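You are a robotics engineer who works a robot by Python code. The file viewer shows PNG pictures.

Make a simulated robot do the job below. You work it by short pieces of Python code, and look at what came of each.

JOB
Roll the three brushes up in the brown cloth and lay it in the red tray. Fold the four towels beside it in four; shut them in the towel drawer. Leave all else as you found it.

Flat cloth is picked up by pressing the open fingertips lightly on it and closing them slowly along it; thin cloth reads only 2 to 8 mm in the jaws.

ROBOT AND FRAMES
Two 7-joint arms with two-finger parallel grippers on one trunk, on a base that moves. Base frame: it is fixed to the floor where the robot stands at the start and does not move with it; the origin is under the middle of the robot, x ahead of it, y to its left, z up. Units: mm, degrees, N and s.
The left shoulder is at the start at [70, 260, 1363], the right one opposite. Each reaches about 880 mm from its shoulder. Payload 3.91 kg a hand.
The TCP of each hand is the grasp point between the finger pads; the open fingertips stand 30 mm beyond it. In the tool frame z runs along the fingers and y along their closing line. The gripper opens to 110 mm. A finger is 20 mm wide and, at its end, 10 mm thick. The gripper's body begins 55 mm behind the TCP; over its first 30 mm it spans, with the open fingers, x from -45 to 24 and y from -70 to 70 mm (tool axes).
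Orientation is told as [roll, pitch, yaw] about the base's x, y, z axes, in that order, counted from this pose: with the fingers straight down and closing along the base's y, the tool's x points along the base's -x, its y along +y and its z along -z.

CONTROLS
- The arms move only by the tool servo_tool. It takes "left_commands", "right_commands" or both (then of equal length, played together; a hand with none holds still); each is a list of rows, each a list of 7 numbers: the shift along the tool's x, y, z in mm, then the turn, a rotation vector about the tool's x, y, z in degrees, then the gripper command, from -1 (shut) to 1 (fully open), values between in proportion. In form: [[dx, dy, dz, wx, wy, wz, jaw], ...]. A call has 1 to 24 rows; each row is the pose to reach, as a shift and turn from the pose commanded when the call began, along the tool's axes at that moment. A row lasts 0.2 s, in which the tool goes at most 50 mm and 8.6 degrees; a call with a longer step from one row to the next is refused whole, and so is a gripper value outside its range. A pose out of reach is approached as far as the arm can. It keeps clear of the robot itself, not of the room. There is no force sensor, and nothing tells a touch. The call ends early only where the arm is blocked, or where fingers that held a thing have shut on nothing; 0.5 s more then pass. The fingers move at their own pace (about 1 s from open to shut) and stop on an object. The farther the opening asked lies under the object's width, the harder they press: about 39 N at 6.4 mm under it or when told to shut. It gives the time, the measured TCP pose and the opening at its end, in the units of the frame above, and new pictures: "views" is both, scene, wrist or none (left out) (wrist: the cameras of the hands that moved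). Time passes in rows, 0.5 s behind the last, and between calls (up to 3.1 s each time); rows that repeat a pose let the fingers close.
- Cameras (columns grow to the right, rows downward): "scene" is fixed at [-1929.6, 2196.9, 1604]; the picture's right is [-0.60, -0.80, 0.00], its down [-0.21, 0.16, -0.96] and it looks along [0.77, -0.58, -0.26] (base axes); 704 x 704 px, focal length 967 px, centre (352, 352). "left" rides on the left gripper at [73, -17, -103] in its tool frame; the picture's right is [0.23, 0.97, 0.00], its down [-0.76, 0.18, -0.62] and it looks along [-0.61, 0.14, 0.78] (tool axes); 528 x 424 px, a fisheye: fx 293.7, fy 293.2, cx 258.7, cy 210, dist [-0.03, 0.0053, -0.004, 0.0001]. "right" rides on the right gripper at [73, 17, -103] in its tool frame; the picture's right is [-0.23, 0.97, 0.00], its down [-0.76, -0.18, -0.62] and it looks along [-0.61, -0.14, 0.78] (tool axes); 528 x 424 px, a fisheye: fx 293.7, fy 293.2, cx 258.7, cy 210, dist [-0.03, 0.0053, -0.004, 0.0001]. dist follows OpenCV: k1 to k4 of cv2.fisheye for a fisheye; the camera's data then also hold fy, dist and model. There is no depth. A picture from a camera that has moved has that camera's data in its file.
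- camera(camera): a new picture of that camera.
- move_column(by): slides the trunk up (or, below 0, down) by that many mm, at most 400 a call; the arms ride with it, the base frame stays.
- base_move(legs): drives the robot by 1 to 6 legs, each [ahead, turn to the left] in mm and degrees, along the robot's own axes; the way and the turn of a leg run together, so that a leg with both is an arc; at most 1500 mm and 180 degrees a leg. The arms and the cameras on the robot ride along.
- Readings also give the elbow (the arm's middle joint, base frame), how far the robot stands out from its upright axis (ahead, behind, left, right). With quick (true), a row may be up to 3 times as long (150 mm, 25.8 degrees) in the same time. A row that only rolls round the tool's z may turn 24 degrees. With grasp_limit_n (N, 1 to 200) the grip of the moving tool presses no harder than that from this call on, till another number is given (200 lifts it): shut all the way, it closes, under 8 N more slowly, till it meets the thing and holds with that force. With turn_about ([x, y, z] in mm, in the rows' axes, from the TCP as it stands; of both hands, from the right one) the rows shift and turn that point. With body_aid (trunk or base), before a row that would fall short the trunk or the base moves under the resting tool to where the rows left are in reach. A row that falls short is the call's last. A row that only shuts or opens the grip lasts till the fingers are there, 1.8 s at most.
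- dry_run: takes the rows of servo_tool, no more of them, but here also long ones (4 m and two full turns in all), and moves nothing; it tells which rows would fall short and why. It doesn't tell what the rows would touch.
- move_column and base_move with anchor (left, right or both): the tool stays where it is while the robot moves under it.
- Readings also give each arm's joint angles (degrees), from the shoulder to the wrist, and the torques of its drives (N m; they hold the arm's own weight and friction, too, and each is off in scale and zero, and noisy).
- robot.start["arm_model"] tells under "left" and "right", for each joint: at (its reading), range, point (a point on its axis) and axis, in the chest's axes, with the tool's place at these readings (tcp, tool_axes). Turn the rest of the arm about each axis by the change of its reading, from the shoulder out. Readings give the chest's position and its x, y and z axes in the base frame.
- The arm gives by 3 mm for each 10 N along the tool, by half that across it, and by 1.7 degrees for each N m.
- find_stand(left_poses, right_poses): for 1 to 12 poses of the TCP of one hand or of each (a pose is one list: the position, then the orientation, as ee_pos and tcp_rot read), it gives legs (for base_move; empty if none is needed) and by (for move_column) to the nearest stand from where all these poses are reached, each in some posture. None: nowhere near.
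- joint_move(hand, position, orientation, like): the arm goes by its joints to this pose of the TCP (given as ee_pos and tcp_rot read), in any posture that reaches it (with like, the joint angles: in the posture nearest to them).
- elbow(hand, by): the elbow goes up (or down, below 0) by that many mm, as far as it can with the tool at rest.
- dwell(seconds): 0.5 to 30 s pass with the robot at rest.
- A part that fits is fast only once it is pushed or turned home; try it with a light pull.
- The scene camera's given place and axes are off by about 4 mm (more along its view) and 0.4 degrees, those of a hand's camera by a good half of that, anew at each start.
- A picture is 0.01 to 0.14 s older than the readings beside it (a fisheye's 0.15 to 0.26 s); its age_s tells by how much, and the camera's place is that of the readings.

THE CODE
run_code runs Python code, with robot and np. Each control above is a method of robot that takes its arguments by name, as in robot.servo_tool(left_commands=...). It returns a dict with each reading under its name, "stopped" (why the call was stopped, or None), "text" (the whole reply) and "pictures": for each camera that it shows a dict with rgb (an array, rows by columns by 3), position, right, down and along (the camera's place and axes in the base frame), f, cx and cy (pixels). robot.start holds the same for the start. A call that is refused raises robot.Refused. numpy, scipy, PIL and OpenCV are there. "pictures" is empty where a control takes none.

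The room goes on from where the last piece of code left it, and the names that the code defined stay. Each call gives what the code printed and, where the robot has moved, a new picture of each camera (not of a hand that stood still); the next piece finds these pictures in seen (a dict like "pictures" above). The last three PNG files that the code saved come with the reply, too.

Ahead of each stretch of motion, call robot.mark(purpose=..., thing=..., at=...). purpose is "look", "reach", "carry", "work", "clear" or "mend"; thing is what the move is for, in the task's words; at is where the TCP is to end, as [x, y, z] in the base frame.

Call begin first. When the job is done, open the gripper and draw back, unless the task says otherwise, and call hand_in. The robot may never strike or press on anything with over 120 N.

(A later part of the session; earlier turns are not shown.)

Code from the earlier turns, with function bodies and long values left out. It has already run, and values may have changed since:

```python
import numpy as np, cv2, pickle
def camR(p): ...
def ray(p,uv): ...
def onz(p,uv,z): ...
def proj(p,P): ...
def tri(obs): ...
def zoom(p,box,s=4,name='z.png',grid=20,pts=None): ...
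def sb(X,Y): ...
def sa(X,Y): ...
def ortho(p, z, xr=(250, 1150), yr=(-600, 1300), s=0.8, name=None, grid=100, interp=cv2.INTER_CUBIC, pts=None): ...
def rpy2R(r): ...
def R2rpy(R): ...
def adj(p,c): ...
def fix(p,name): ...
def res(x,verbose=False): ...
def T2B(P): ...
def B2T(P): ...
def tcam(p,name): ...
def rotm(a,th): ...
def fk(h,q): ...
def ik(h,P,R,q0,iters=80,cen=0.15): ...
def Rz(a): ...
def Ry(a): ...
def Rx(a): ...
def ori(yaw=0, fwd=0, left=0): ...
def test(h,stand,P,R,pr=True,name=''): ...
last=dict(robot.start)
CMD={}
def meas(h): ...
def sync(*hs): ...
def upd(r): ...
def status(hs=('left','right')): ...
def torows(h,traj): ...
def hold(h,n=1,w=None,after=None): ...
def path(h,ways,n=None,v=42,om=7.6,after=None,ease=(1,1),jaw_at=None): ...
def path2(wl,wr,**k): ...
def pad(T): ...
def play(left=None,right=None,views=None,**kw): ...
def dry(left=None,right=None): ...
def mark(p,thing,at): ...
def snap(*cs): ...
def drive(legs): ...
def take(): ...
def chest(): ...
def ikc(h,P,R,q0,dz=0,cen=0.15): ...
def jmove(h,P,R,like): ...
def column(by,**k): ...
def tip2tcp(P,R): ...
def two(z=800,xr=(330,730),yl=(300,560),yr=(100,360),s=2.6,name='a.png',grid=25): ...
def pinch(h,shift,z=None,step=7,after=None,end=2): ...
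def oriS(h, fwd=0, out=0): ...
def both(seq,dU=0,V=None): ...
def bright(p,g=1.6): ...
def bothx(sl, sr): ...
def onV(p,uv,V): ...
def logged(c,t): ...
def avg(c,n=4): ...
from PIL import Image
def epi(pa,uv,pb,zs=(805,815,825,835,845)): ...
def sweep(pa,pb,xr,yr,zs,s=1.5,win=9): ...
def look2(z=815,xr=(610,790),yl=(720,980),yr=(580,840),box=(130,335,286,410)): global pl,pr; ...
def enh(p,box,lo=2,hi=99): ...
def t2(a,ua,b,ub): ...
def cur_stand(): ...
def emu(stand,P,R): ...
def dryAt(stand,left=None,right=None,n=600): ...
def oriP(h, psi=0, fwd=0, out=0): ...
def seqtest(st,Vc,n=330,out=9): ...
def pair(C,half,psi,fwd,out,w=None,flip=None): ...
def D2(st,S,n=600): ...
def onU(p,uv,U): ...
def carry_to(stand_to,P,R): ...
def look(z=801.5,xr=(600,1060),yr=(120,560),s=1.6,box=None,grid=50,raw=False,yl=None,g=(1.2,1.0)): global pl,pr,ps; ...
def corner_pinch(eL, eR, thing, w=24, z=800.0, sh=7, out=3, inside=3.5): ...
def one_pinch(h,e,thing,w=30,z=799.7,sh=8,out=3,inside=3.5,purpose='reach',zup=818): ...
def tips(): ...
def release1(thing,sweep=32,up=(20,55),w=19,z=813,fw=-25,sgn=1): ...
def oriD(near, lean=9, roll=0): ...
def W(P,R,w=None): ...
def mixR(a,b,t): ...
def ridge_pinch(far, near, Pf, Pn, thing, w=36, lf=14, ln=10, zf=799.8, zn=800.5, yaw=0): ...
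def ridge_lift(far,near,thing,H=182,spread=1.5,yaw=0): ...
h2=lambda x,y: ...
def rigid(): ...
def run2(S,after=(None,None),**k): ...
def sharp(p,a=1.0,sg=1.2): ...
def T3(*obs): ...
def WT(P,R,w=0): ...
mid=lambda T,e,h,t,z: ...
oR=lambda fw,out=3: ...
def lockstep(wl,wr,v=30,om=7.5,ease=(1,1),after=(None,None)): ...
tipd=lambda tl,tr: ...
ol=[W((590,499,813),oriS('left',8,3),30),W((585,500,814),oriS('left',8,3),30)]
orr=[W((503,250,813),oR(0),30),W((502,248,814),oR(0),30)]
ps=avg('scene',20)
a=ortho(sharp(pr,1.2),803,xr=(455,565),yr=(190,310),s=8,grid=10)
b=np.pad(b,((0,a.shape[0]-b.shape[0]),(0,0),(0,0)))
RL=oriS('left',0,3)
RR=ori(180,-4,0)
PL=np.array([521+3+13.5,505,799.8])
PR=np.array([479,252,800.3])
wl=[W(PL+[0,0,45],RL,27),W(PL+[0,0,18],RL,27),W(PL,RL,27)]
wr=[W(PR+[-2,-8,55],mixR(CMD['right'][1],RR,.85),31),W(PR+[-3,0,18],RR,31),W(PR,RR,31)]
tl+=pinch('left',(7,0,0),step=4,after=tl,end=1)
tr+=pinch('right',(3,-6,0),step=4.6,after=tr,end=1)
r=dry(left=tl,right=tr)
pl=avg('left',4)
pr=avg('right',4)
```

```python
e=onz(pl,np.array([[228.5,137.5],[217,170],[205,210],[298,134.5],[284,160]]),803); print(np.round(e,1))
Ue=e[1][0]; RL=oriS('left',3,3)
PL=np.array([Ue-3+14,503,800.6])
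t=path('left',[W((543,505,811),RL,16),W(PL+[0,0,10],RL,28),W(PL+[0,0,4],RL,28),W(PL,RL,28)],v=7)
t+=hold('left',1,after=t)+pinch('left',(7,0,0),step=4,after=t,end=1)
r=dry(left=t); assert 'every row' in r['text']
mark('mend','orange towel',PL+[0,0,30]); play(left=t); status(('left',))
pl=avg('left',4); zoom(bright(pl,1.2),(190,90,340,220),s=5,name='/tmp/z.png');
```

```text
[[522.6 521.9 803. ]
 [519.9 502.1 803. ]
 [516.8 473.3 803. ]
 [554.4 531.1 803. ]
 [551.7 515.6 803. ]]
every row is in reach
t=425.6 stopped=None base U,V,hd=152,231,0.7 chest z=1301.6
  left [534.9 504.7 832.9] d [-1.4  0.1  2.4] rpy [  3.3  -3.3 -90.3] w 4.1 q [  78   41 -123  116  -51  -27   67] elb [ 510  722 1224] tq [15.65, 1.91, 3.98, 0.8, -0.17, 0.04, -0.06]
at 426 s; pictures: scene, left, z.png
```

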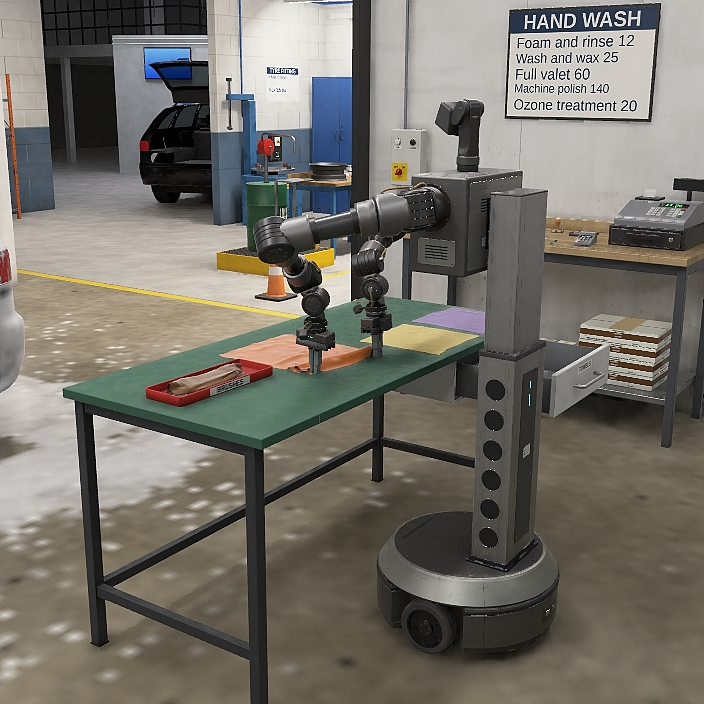

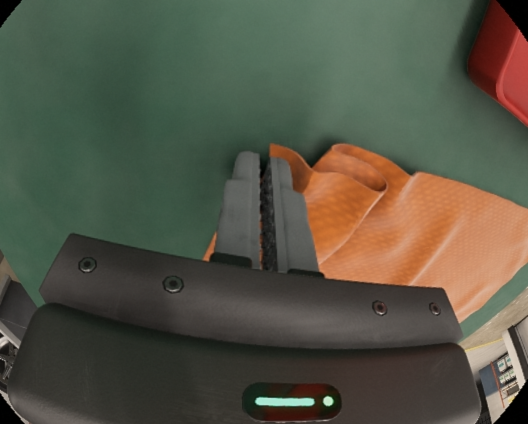

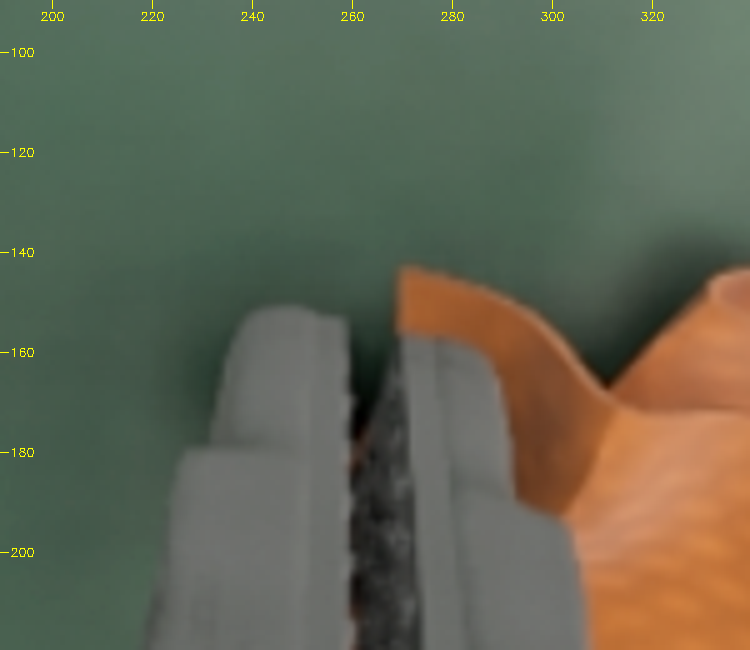

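```python
wl=[W((520,505,825),oriS('left',0,3),0),W((495,508,850),oriS('left',-6,3),0)]
wr=[W((470,232,822),ori(180,-6,0),0),W((462,212,850),ori(180,-10,0),0)]
tl,tr=lockstep(wl,wr,v=16); print(tipd(tl,tr))
r=dry(left=tl,right=tr); assert 'every row' in r['text']
mark('work','orange towel',(478,360,880)); play(left=tl,right=tr); status()
pl=avg('left',4); pr=avg('right',4); ps=avg('scene',8)
a=np.hstack([zoom(bright(pl,1.2),(150,40,400,240),s=3,name=None),zoom(pr,(150,40,400,240),s=3,name=None)]); b=zoom(ps,(270,315,420,390),s=10,name=None)
Image.fromarray(np.vstack([a,b])).save('/tmp/z.png')
```

```text
[265, 271, 279, 287, 295, 298]
every row is in reach
t=427.3 stopped=None base U,V,hd=152,231,0.7 chest z=1301.3
  left [497.4 510.5 879.8] d [-0.8  1.   0. ] rpy [ -6.3  -3.1 -89.9] w 1.1 q [  85   42 -124  124  -58  -16   75] elb [ 512  728 1260] tq [15.68, 0.85, 4.96, 1.67, -0.33, 0.26, -0.1]
  right [467.5 213.1 879.7] d [0.3 1.1 0.2] rpy [   0.1  -10.  -179.9] w 3.0 q [  79   -1 -113  109  -68   -8   19] elb [ 592    8 1220] tq [18.01, -2.8, 7.4, 0.59, 0.05, 0.33, 0.07]
at 428 s; pictures: scene, right, left, z.png
```

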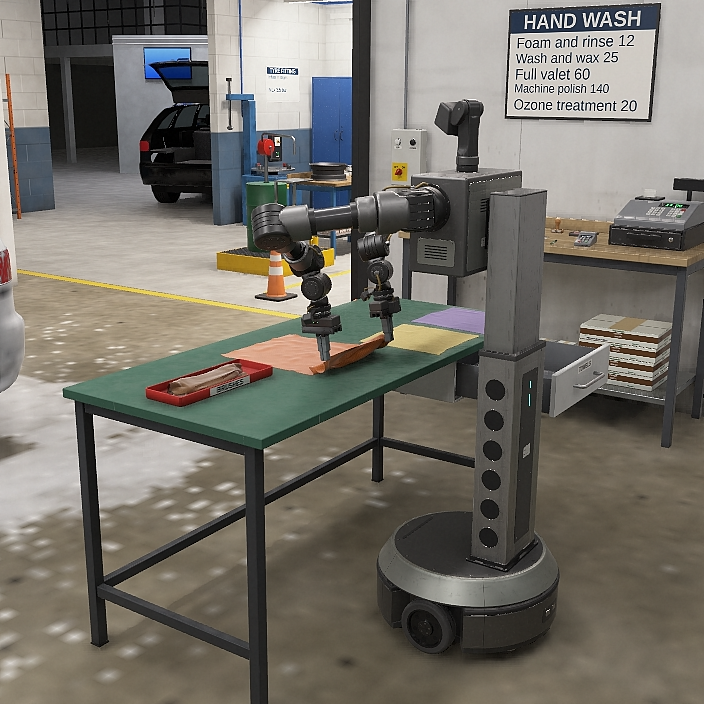

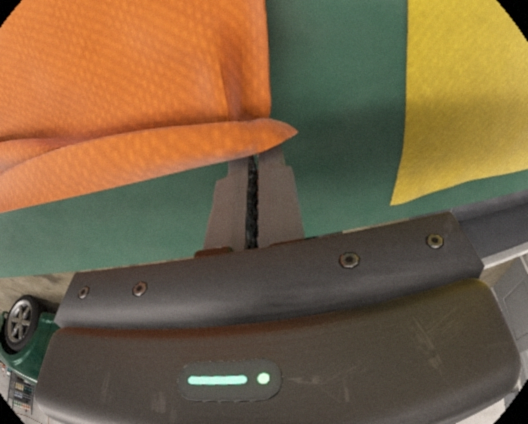

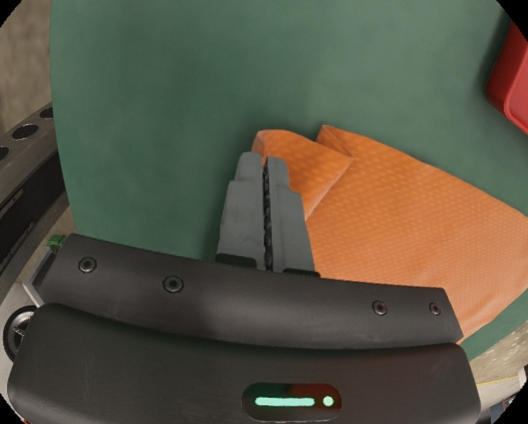

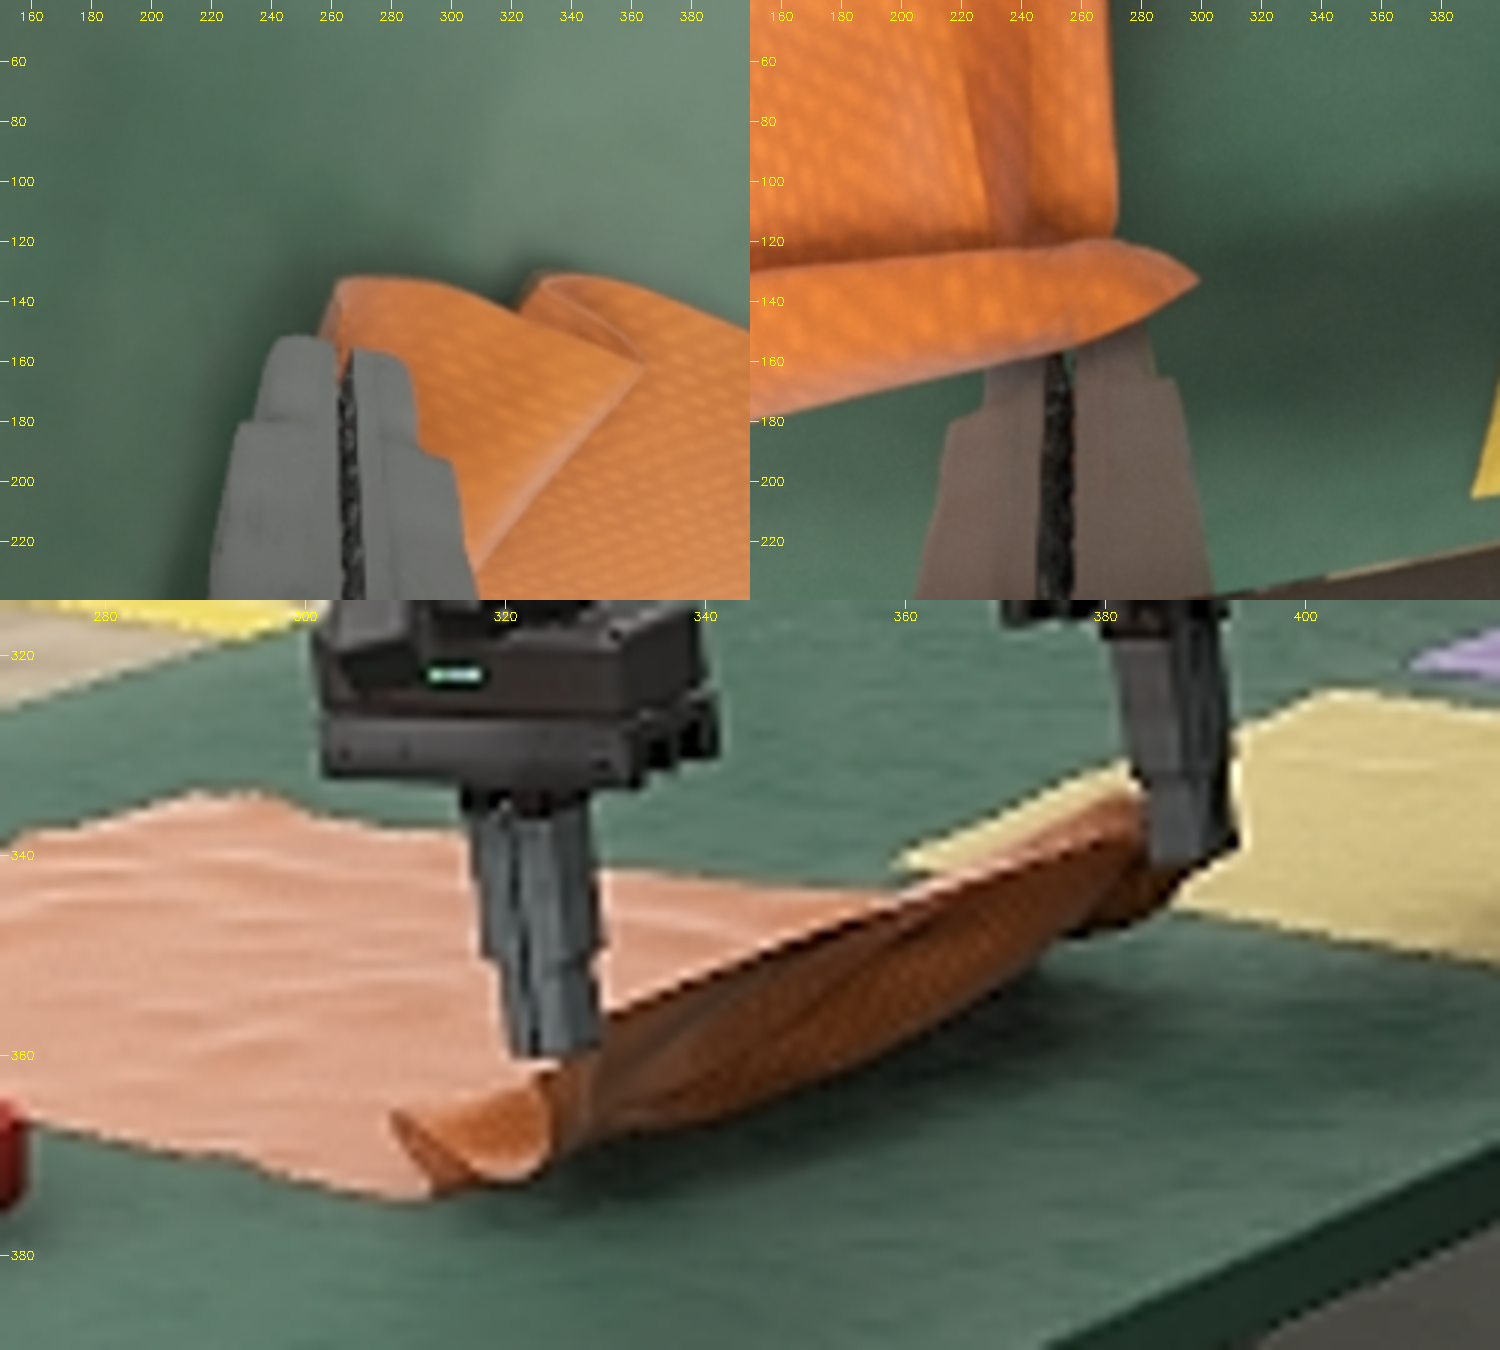

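```python
wl=[W((465,506,835),oriS('left',-10,3),0),W((436,505,814),oriS('left',-12,3),0)]
wr=[W((445,200,835),ori(180,-12,0),0),W((428,192,812),ori(180,-14,0),0)]
tl,tr=lockstep(wl,wr,v=14); print(tipd(tl,tr))
a,b=lockstep([W((418,505,814),oriS('left',-12,3),20),W((425,505,890),oriS('left',-12,3),28)],[W((412,188,813),ori(180,-14,0),20),W((425,192,890),oR(-12)@Rz(0),28)],after=(tl,tr),v=20)
r=dry(left=tl,right=tr)
if 'every row' in r['text']:
    mark('work','orange towel',(432,348,843)); play(left=tl,right=tr); status()
    pl=avg('left',4); pr=avg('right',4); ps=avg('scene',8)
    a=np.hstack([zoom(bright(pl,1.2),(150,40,400,240),s=3,name=None),zoom(pr,(150,40,400,240),s=3,name=None)]); b=zoom(ps,(270,315,420,390),s=10,name=None)
    Image.fromarray(np.vstack([a,b])).save('/tmp/z.png')
```

```text
[299, 302, 306, 308, 311, 313, 313]
every row is in reach
t=430.2 stopped=None base U,V,hd=152,231,0.7 chest z=1301.3
  left [441.6 506.9 843.6] d [-0.7  0.3  0.3] rpy [-11.9  -2.9 -89.5] w 1.1 q [  78   42 -125  124  -57  -18   76] elb [ 507  723 1221] tq [14.65, 1.96, 2.96, 2.21, -0.83, 0.31, -0.03]
  right [434.9 192.5 841. ] d [-0.4  0.5 -0.1] rpy [   0.2  -13.9 -179.8] w 3.7 q [  74    1 -116  109  -66  -11   16] elb [ 583   -8 1182] tq [17.33, -1.79, 6.15, 2.0, -0.4, 0.24, 0.09]
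at 430 s; pictures: scene, right, left, z.png
```

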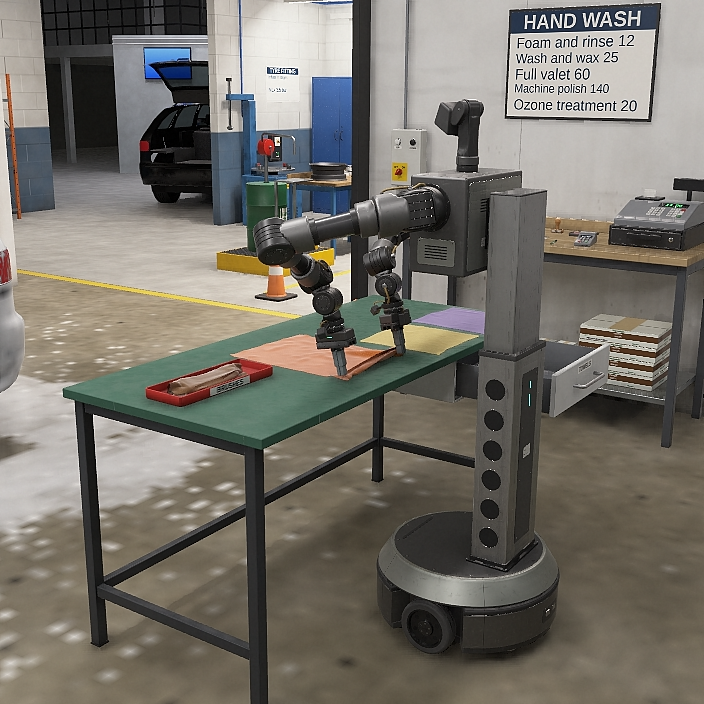

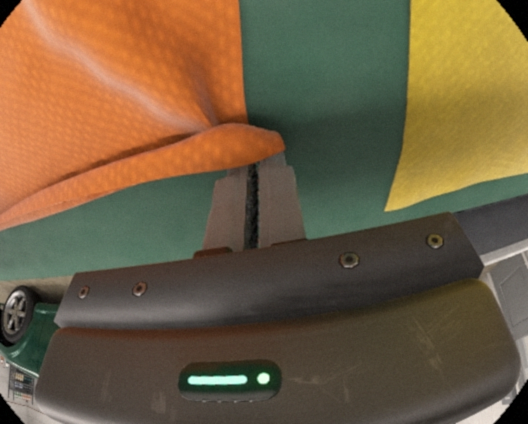

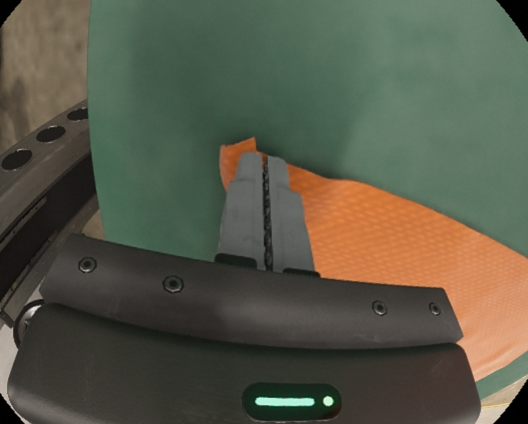

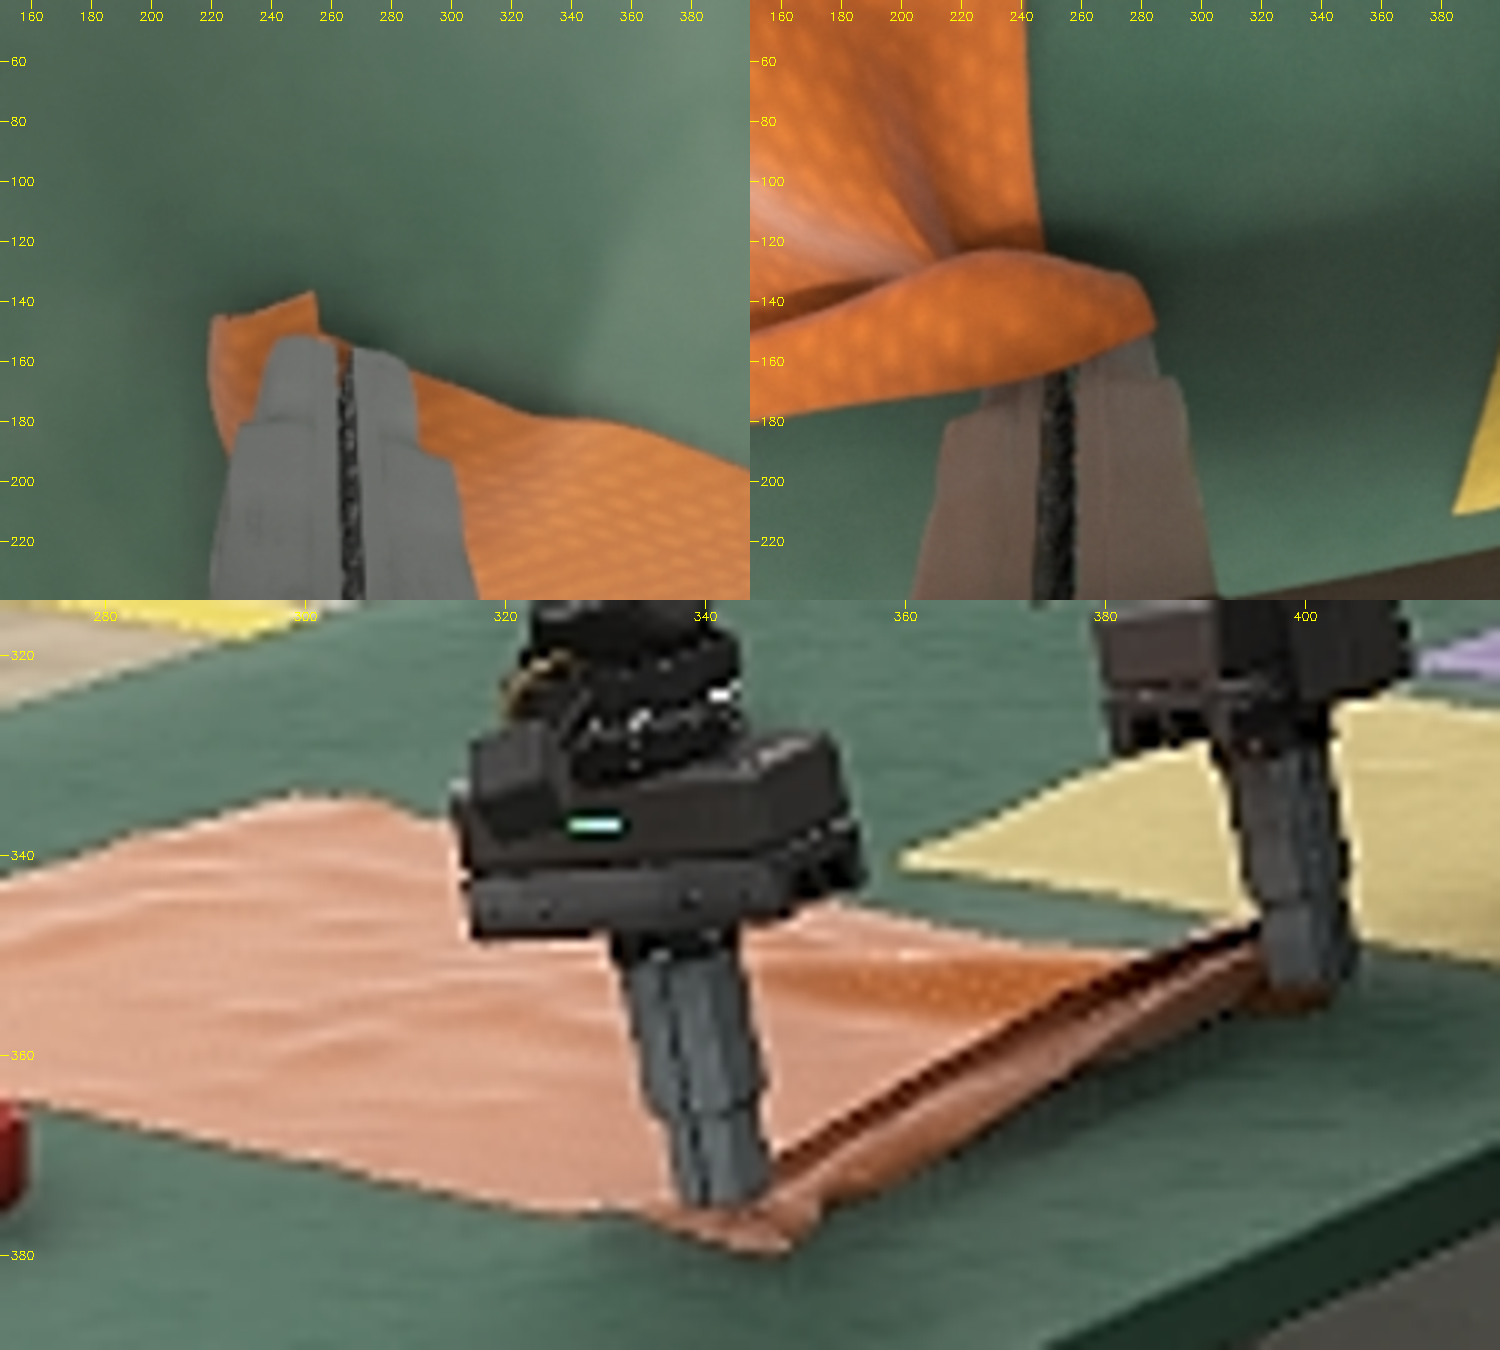

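```python
ol=[W((433,505,812),oriS('left',-12,3),18),W((428,505,811),oriS('left',-12,3),18)]; orr=[W((427,190,812),ori(180,-14,0),22),W((425,188,812),ori(180,-14,0),22)]
a,b=lockstep([W((396,505,811),oriS('left',-16,3),18),W((398,505,835),oriS('left',-16,3),24),W((435,505,885),oriS('left',-10,3),30)],
             [W((408,184,815),ori(180,-14,0),22),W((410,182,840),mixR(ori(180,-14,0),oriS('right',-10,3),.25),26),W((430,185,885),oriS('right',-10,3),30)],after=(ol,orr),v=16,om=8.3,ease=(0,1))
r=dry(left=ol+a,right=orr+b); print(len(a))
if 'every row' in r['text']:
    mark('clear','orange towel',(435,345,915)); play(left=ol+a,right=orr+b); status()
    look(803,xr=(350,600),yr=(130,330),yl=(360,560),s=3.5,grid=25,box=(280,325,420,395))
```

```text
every row is in reach
14
t=433.8 stopped=None base U,V,hd=152,231,0.7 chest z=1302.3
  left [440.2 506.7 914.9] d [0.  0.1 0.4] rpy [-10.2  -2.8 -89.6] w 28.1 q [  85   44 -119  136  -66  -15   86] elb [ 504  737 1262] tq [15.08, 1.31, 4.51, 2.19, -0.09, 0.33, 0.01]
  right [435.  183.  914.1] d [-0.2 -0.4 -0.4] rpy [10.2 -3.1 89.4] w 30.7 q [  81    4 -110  124  -70  -12  118] elb [ 596  -27 1232] tq [16.95, -1.74, 6.84, 1.22, 0.4, 0.14, -0.02]
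at 434 s; pictures: scene, right, left, o.png
```

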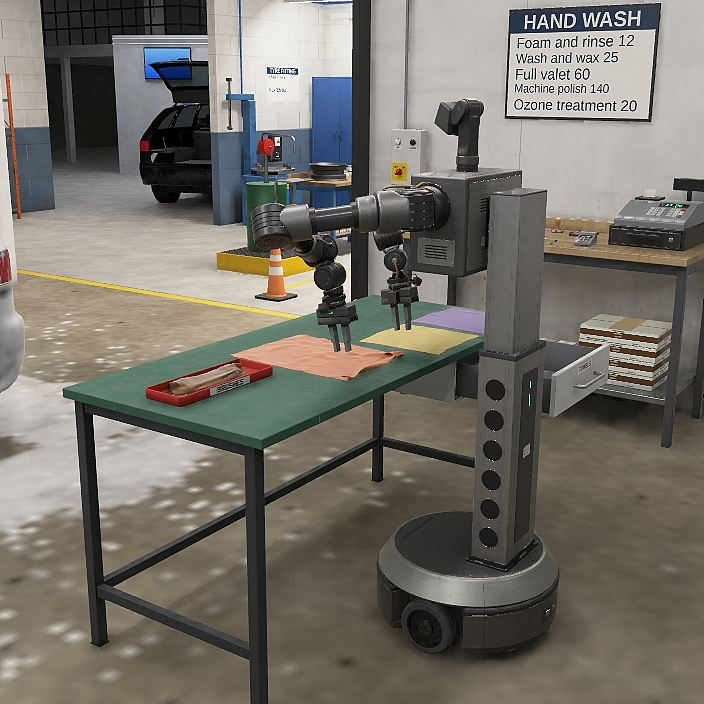

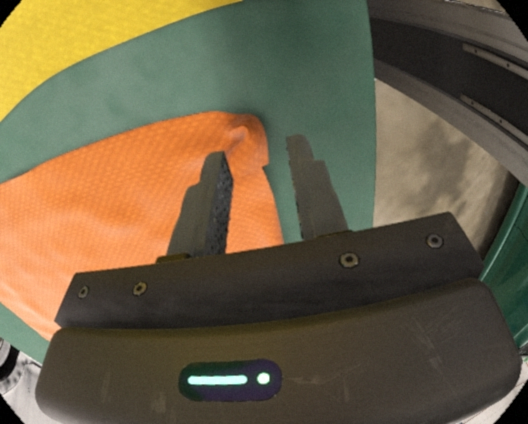

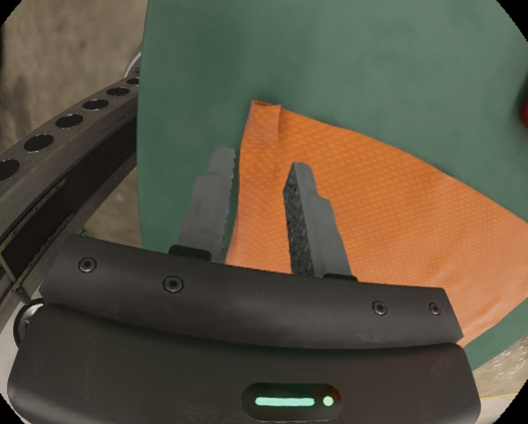

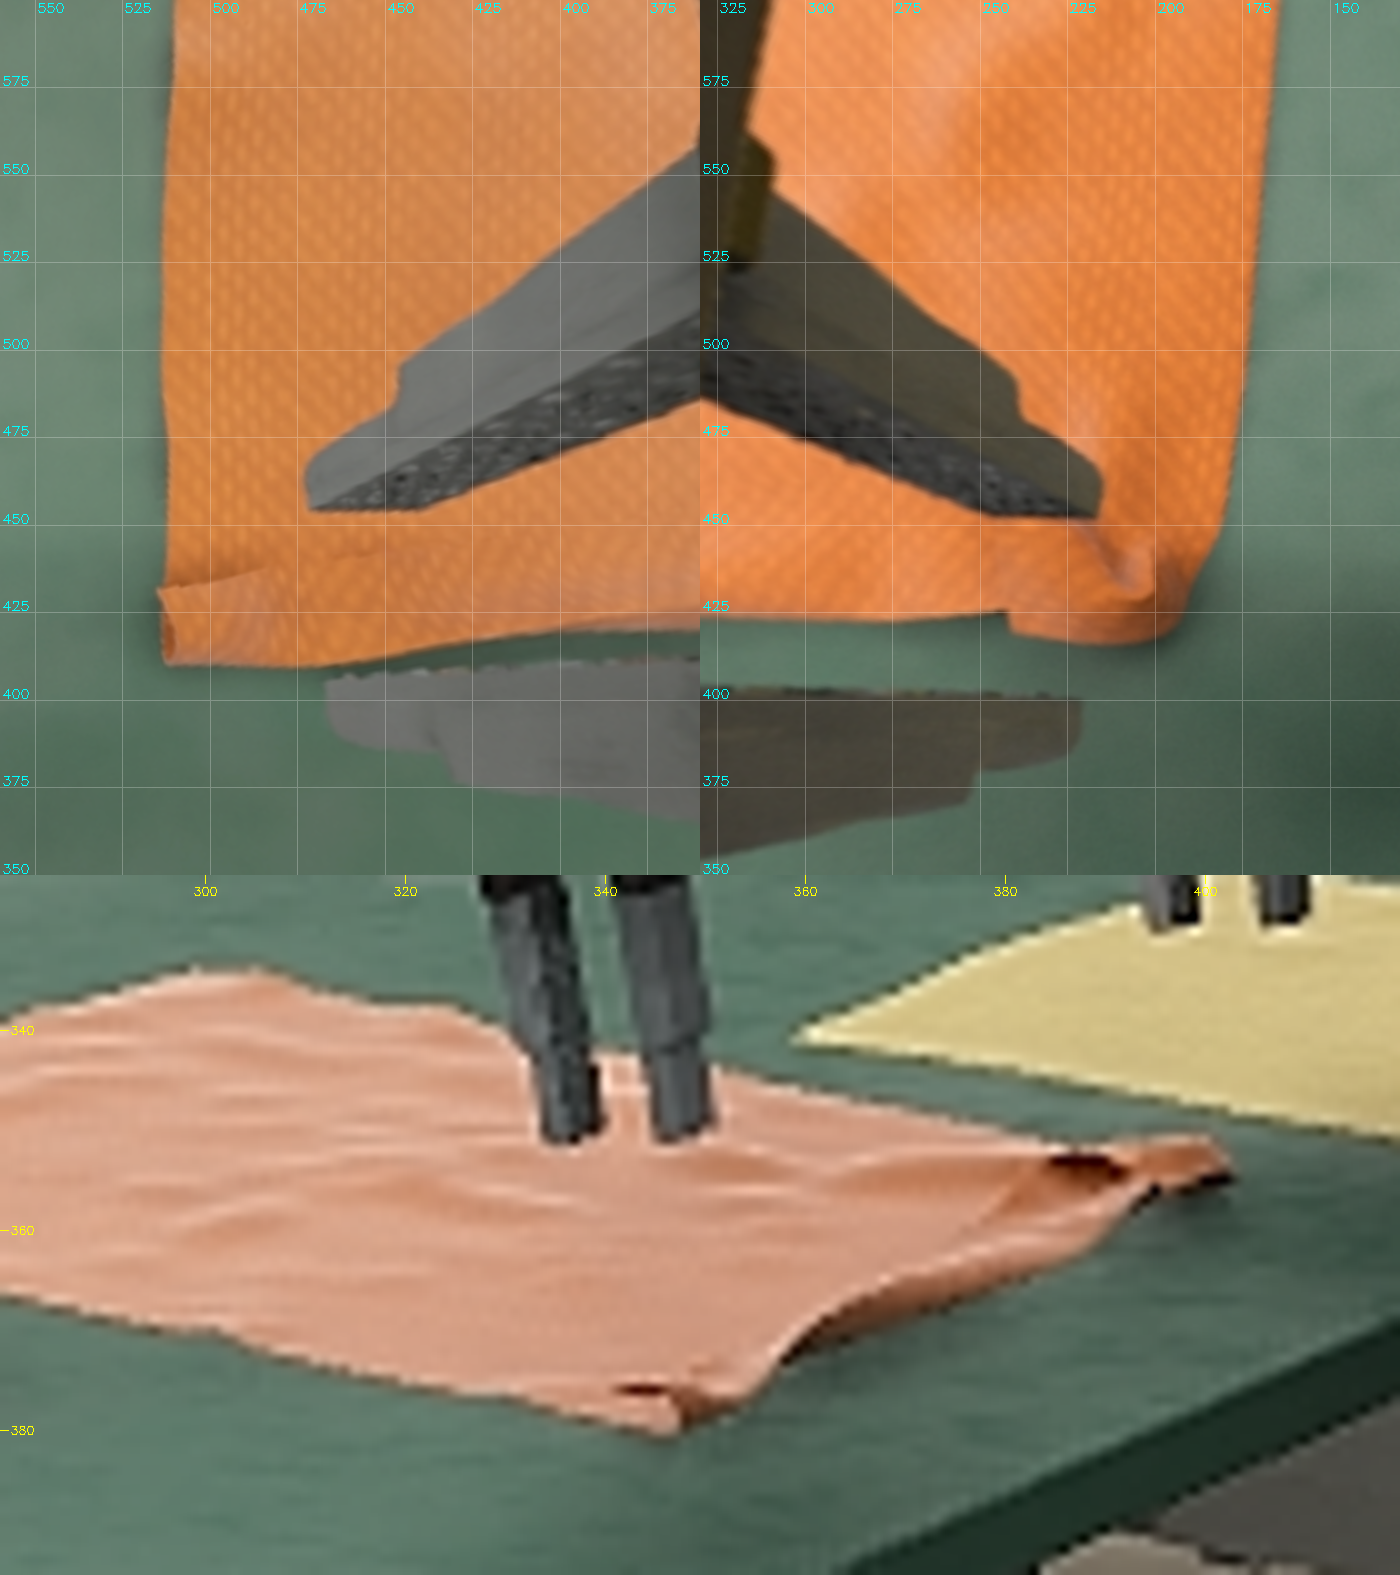

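```python
pr=avg('right',20); pl=avg('left',20); ps=avg('scene',24)
a=zoom(sharp(pr,1.3),(195,95,305,205),s=7,name=None,grid=10); b=zoom(sharp(bright(pl,1.3),1.3),(215,85,325,195),s=7,name=None,grid=10)
c=zoom(ps,(335,343,412,385),s=20,name=None,grid=5)
Image.fromarray(np.vstack([np.hstack([b,a]),c])).save('/tmp/z.png')
print(np.round(onz(ps,np.array([[230,356],[303,333.5]]),802)))
```

```text
[[862. 512. 802.]
 [853. 147. 802.]]
at 434 s; pictures: z.png
```

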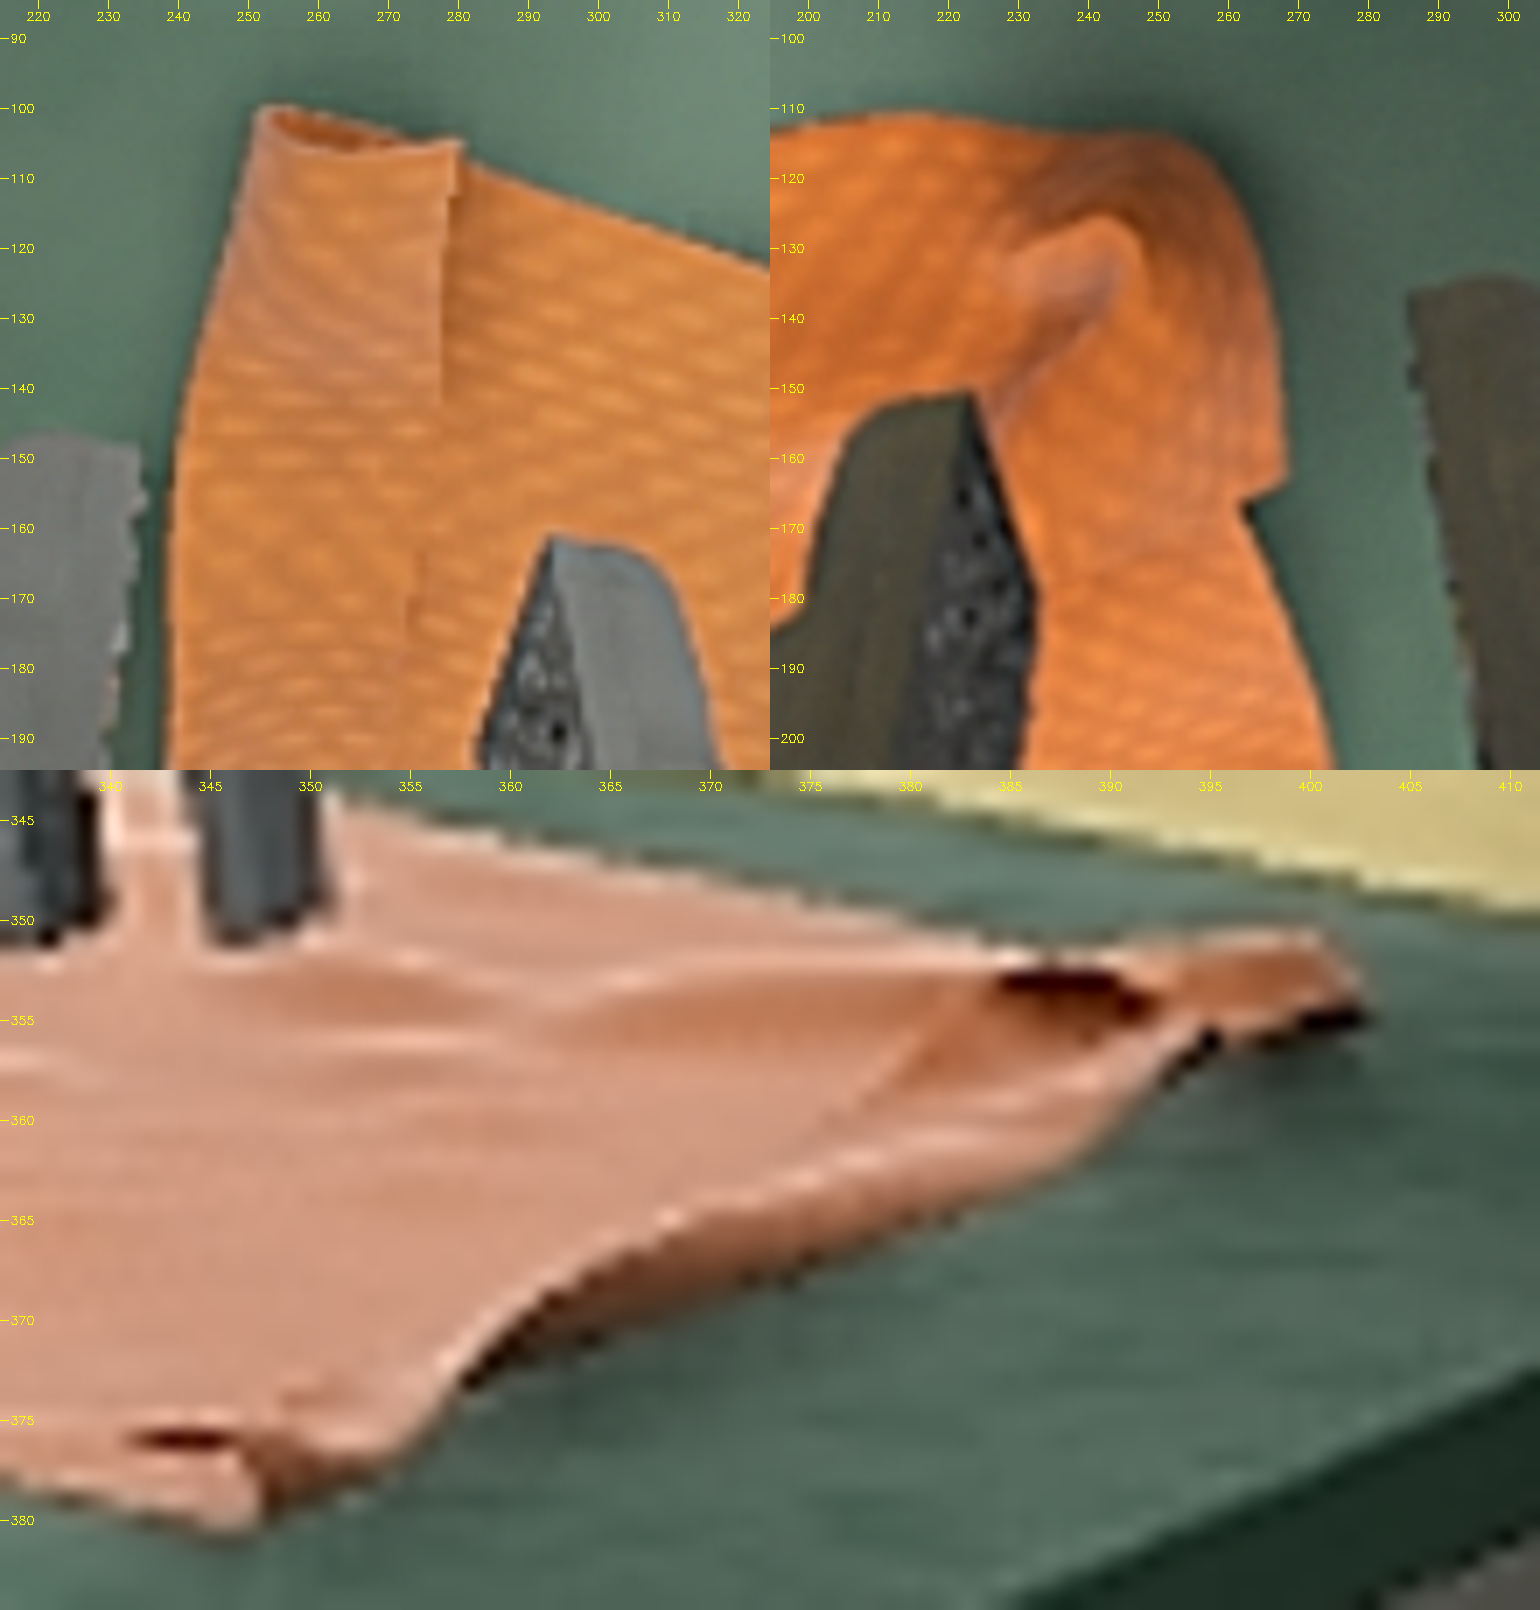

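```python
wl,wr=bothx([(540,503,890,0,3,36),(625,500,875,8,3,38)],[(540,180,890,0,3,36),(625,177,875,8,3,38)])
tl,tr=path2(wl,wr,v=40); r=dry(left=tl,right=tr); assert 'every row' in r['text']
mark('reach','orange towel',(615,338,830)); play(left=tl,right=tr); status()
look(802.5,xr=(370,900),yr=(110,330),yl=(350,570),s=2.2,grid=50)
```

```text
every row is in reach
t=435.8 stopped=None base U,V,hd=152,231,0.7 chest z=1302.0
  left [620.3 502.3 904.8] d [-0.5  0.8  0.1] rpy [  7.7  -2.8 -90.6] w 37.4 q [  86   41 -115  112  -60  -18   66] elb [ 521  718 1269] tq [18.29, 1.35, 6.36, 0.65, 0.01, 0.05, -0.09]
  right [621.  175.5 904.3] d [ 0.1  0.1 -0.4] rpy [-8.  -2.9 90.5] w 36.6 q [  85    8 -112  101  -66  -17   92] elb [ 600  -53 1259] tq [20.93, -1.19, 8.13, -0.16, 0.1, -0.23, 0.05]
at 436 s; pictures: scene, right, left, o.png
```

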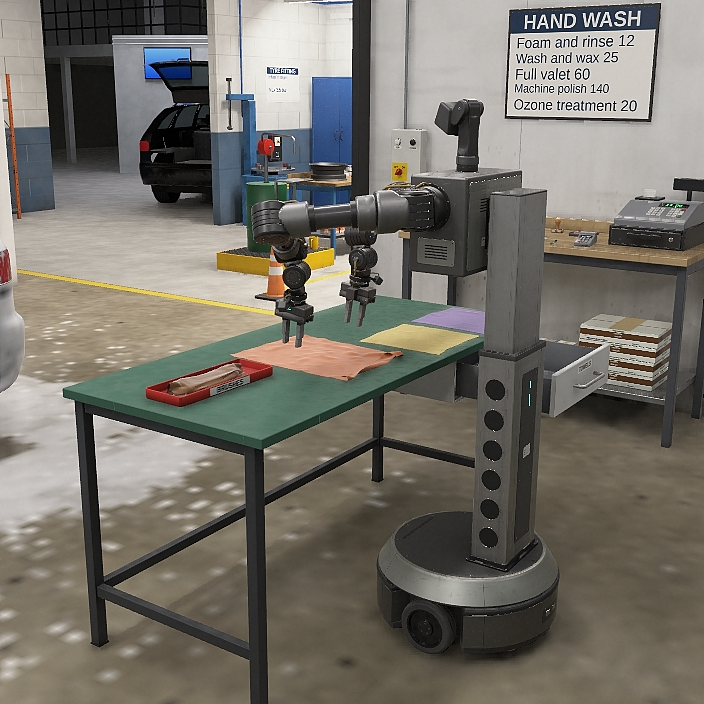

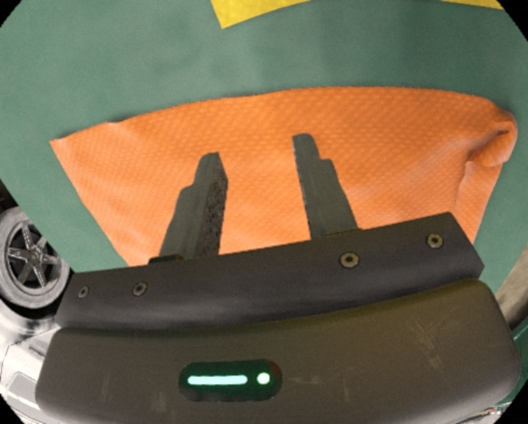

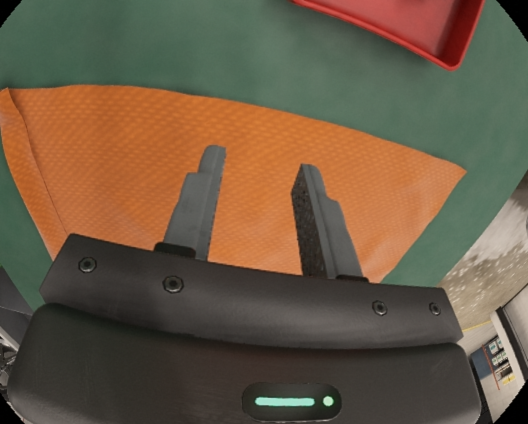

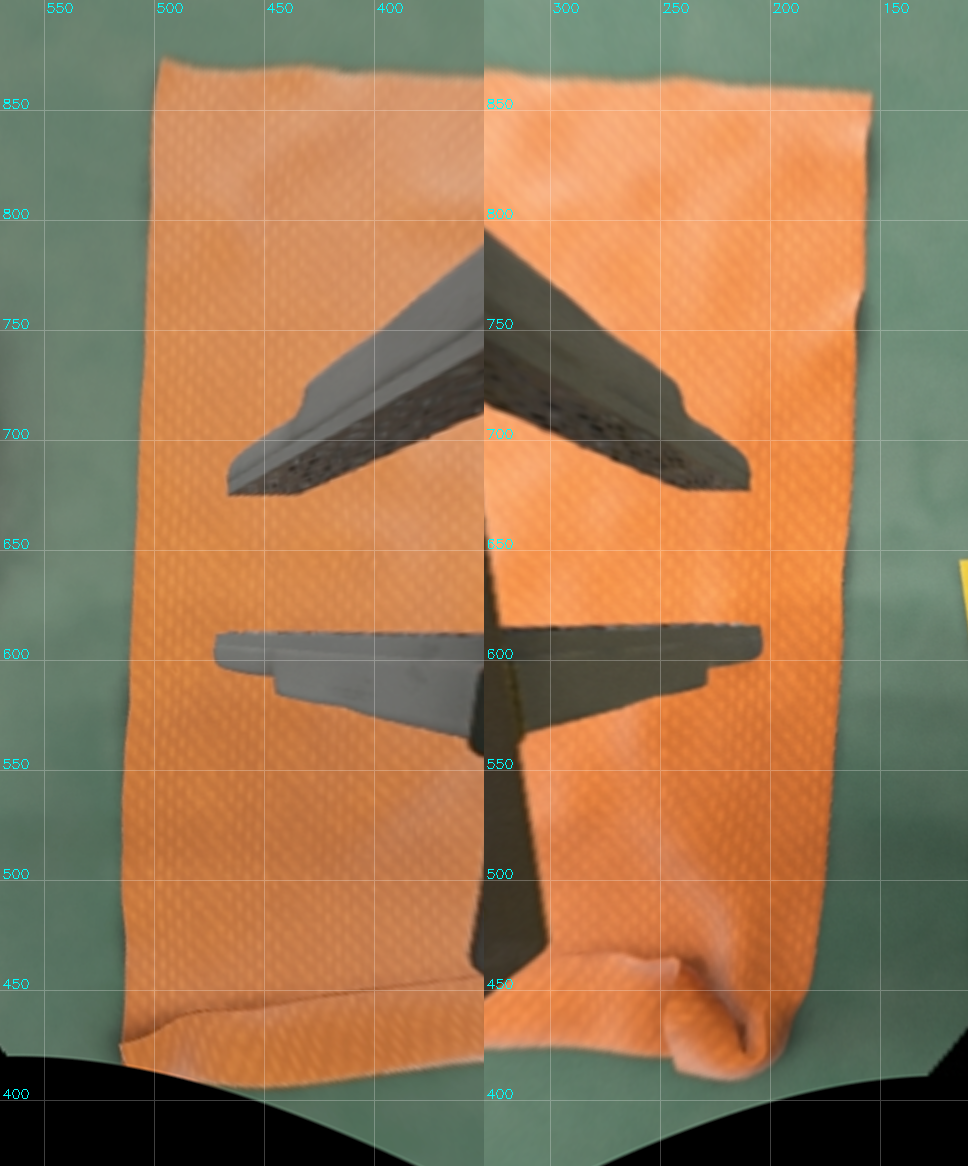

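```python
RL=oriP('left',-2.3,0,3); RR=oriP('right',-2.3,0,3)
PL=np.array([621.,496,799.9]); PR=np.array([606.,181,799.9])
tl,tr=lockstep([W(PL+[0,0,20],RL,40),W(PL,RL,40)],[W(PR+[0,0,20],RR,40),W(PR,RR,40)],v=20)
tl+=hold('left',1,after=tl); tr+=hold('right',1,after=tr)
tl+=pinch('left',(-9,0,0),step=4.6,after=tl,end=1); tr+=pinch('right',(-9,0,0),step=4.6,after=tr,end=1)
r=dry(left=tl,right=tr); assert 'every row' in r['text']
mark('reach','orange towel',(PL+PR)/2+[0,0,30]); play(left=tl,right=tr); status()
pl=avg('left',4); pr=avg('right',4)
Image.fromarray(np.hstack([zoom(bright(pl,1.2),(190,90,340,220),s=5,name=None),zoom(pr,(190,90,340,220),s=5,name=None)])).save('/tmp/z.png')
```

```text
every row is in reach
t=439.2 stopped=None base U,V,hd=152,231,0.7 chest z=1302.1
  left [612.5 497.5 832.4] d [ 0.4 -0.   2.5] rpy [  0.5  -3.  -92.5] w 0.0 q [  79   36 -118   99  -54  -13   58] elb [ 532  692 1226] tq [15.91, 2.1, 3.71, 0.65, -0.44, 0.31, -0.03]
  right [597.1 180.3 832.1] d [0.2 0.8 2.2] rpy [-0.2 -3.1 87.7] w 2.6 q [  77    6 -115   91  -60  -14   87] elb [ 590  -42 1204] tq [17.22, -1.14, 5.37, 0.33, -0.2, 0.2, 0.08]
at 439 s; pictures: scene, right, left, z.png
```

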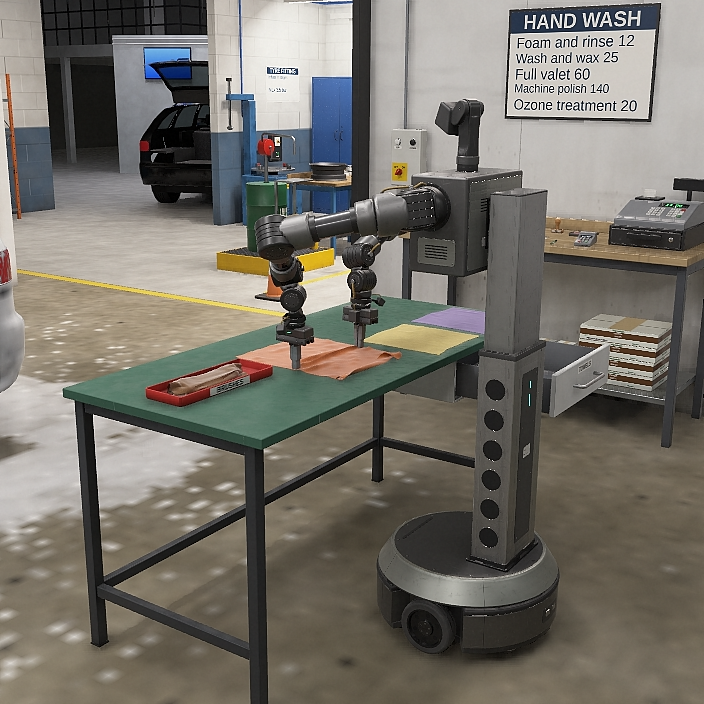

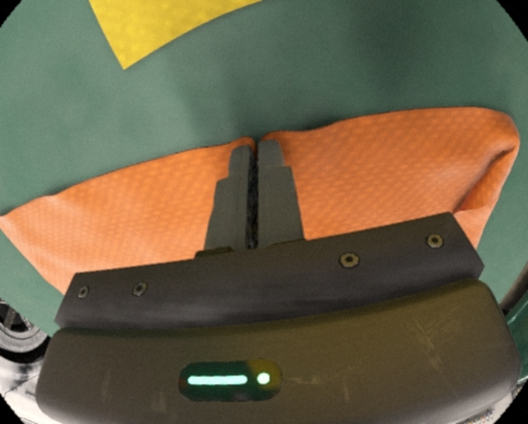

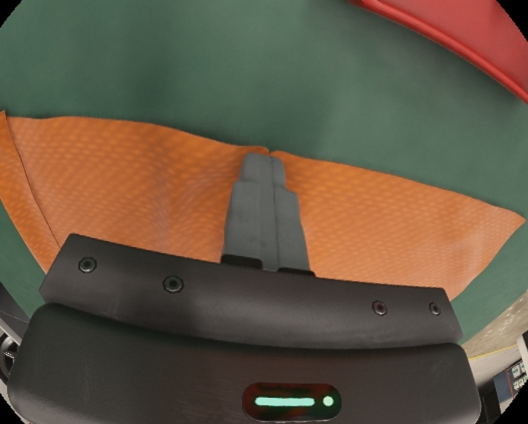

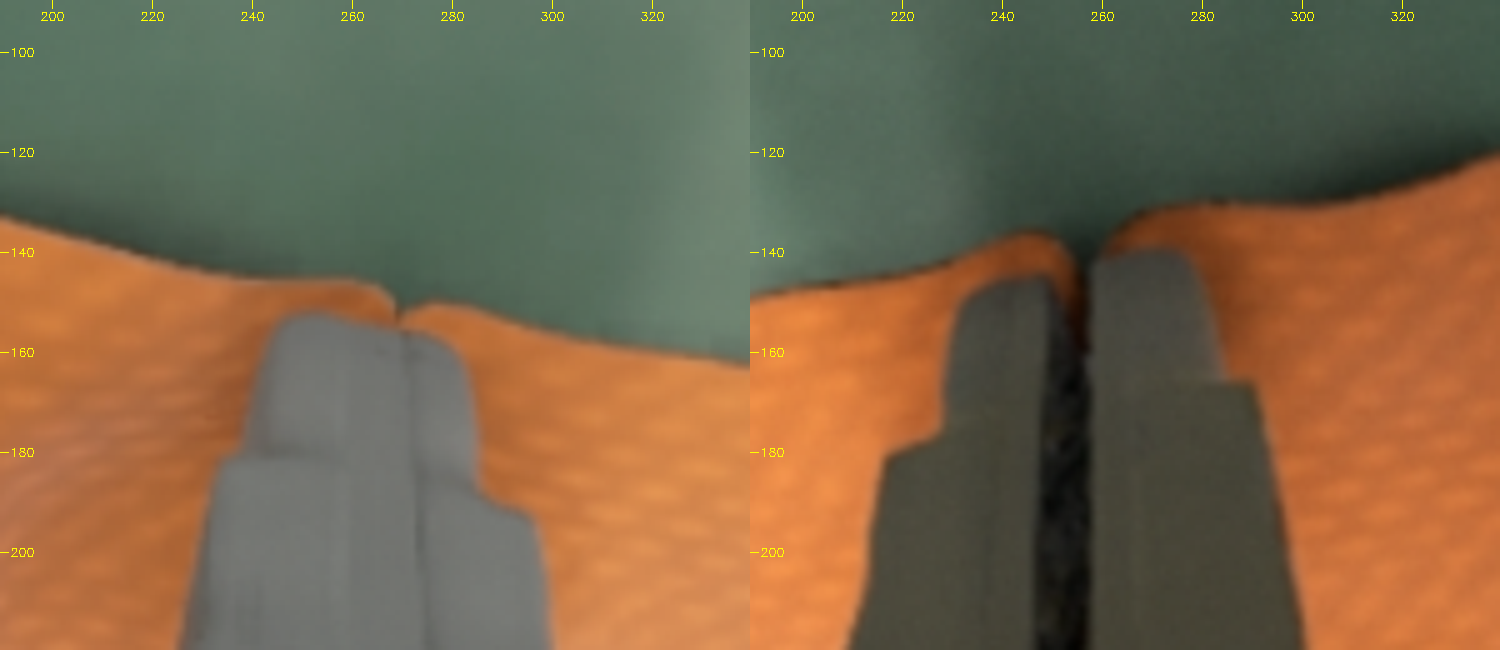

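```python
look(802.5,xr=(370,900),yr=(110,330),yl=(350,570),s=2.0,grid=50,box=(260,320,400,390))
print(last['left_grip_width'])
```

```text
0.0
at 439 s; pictures: o.png
```

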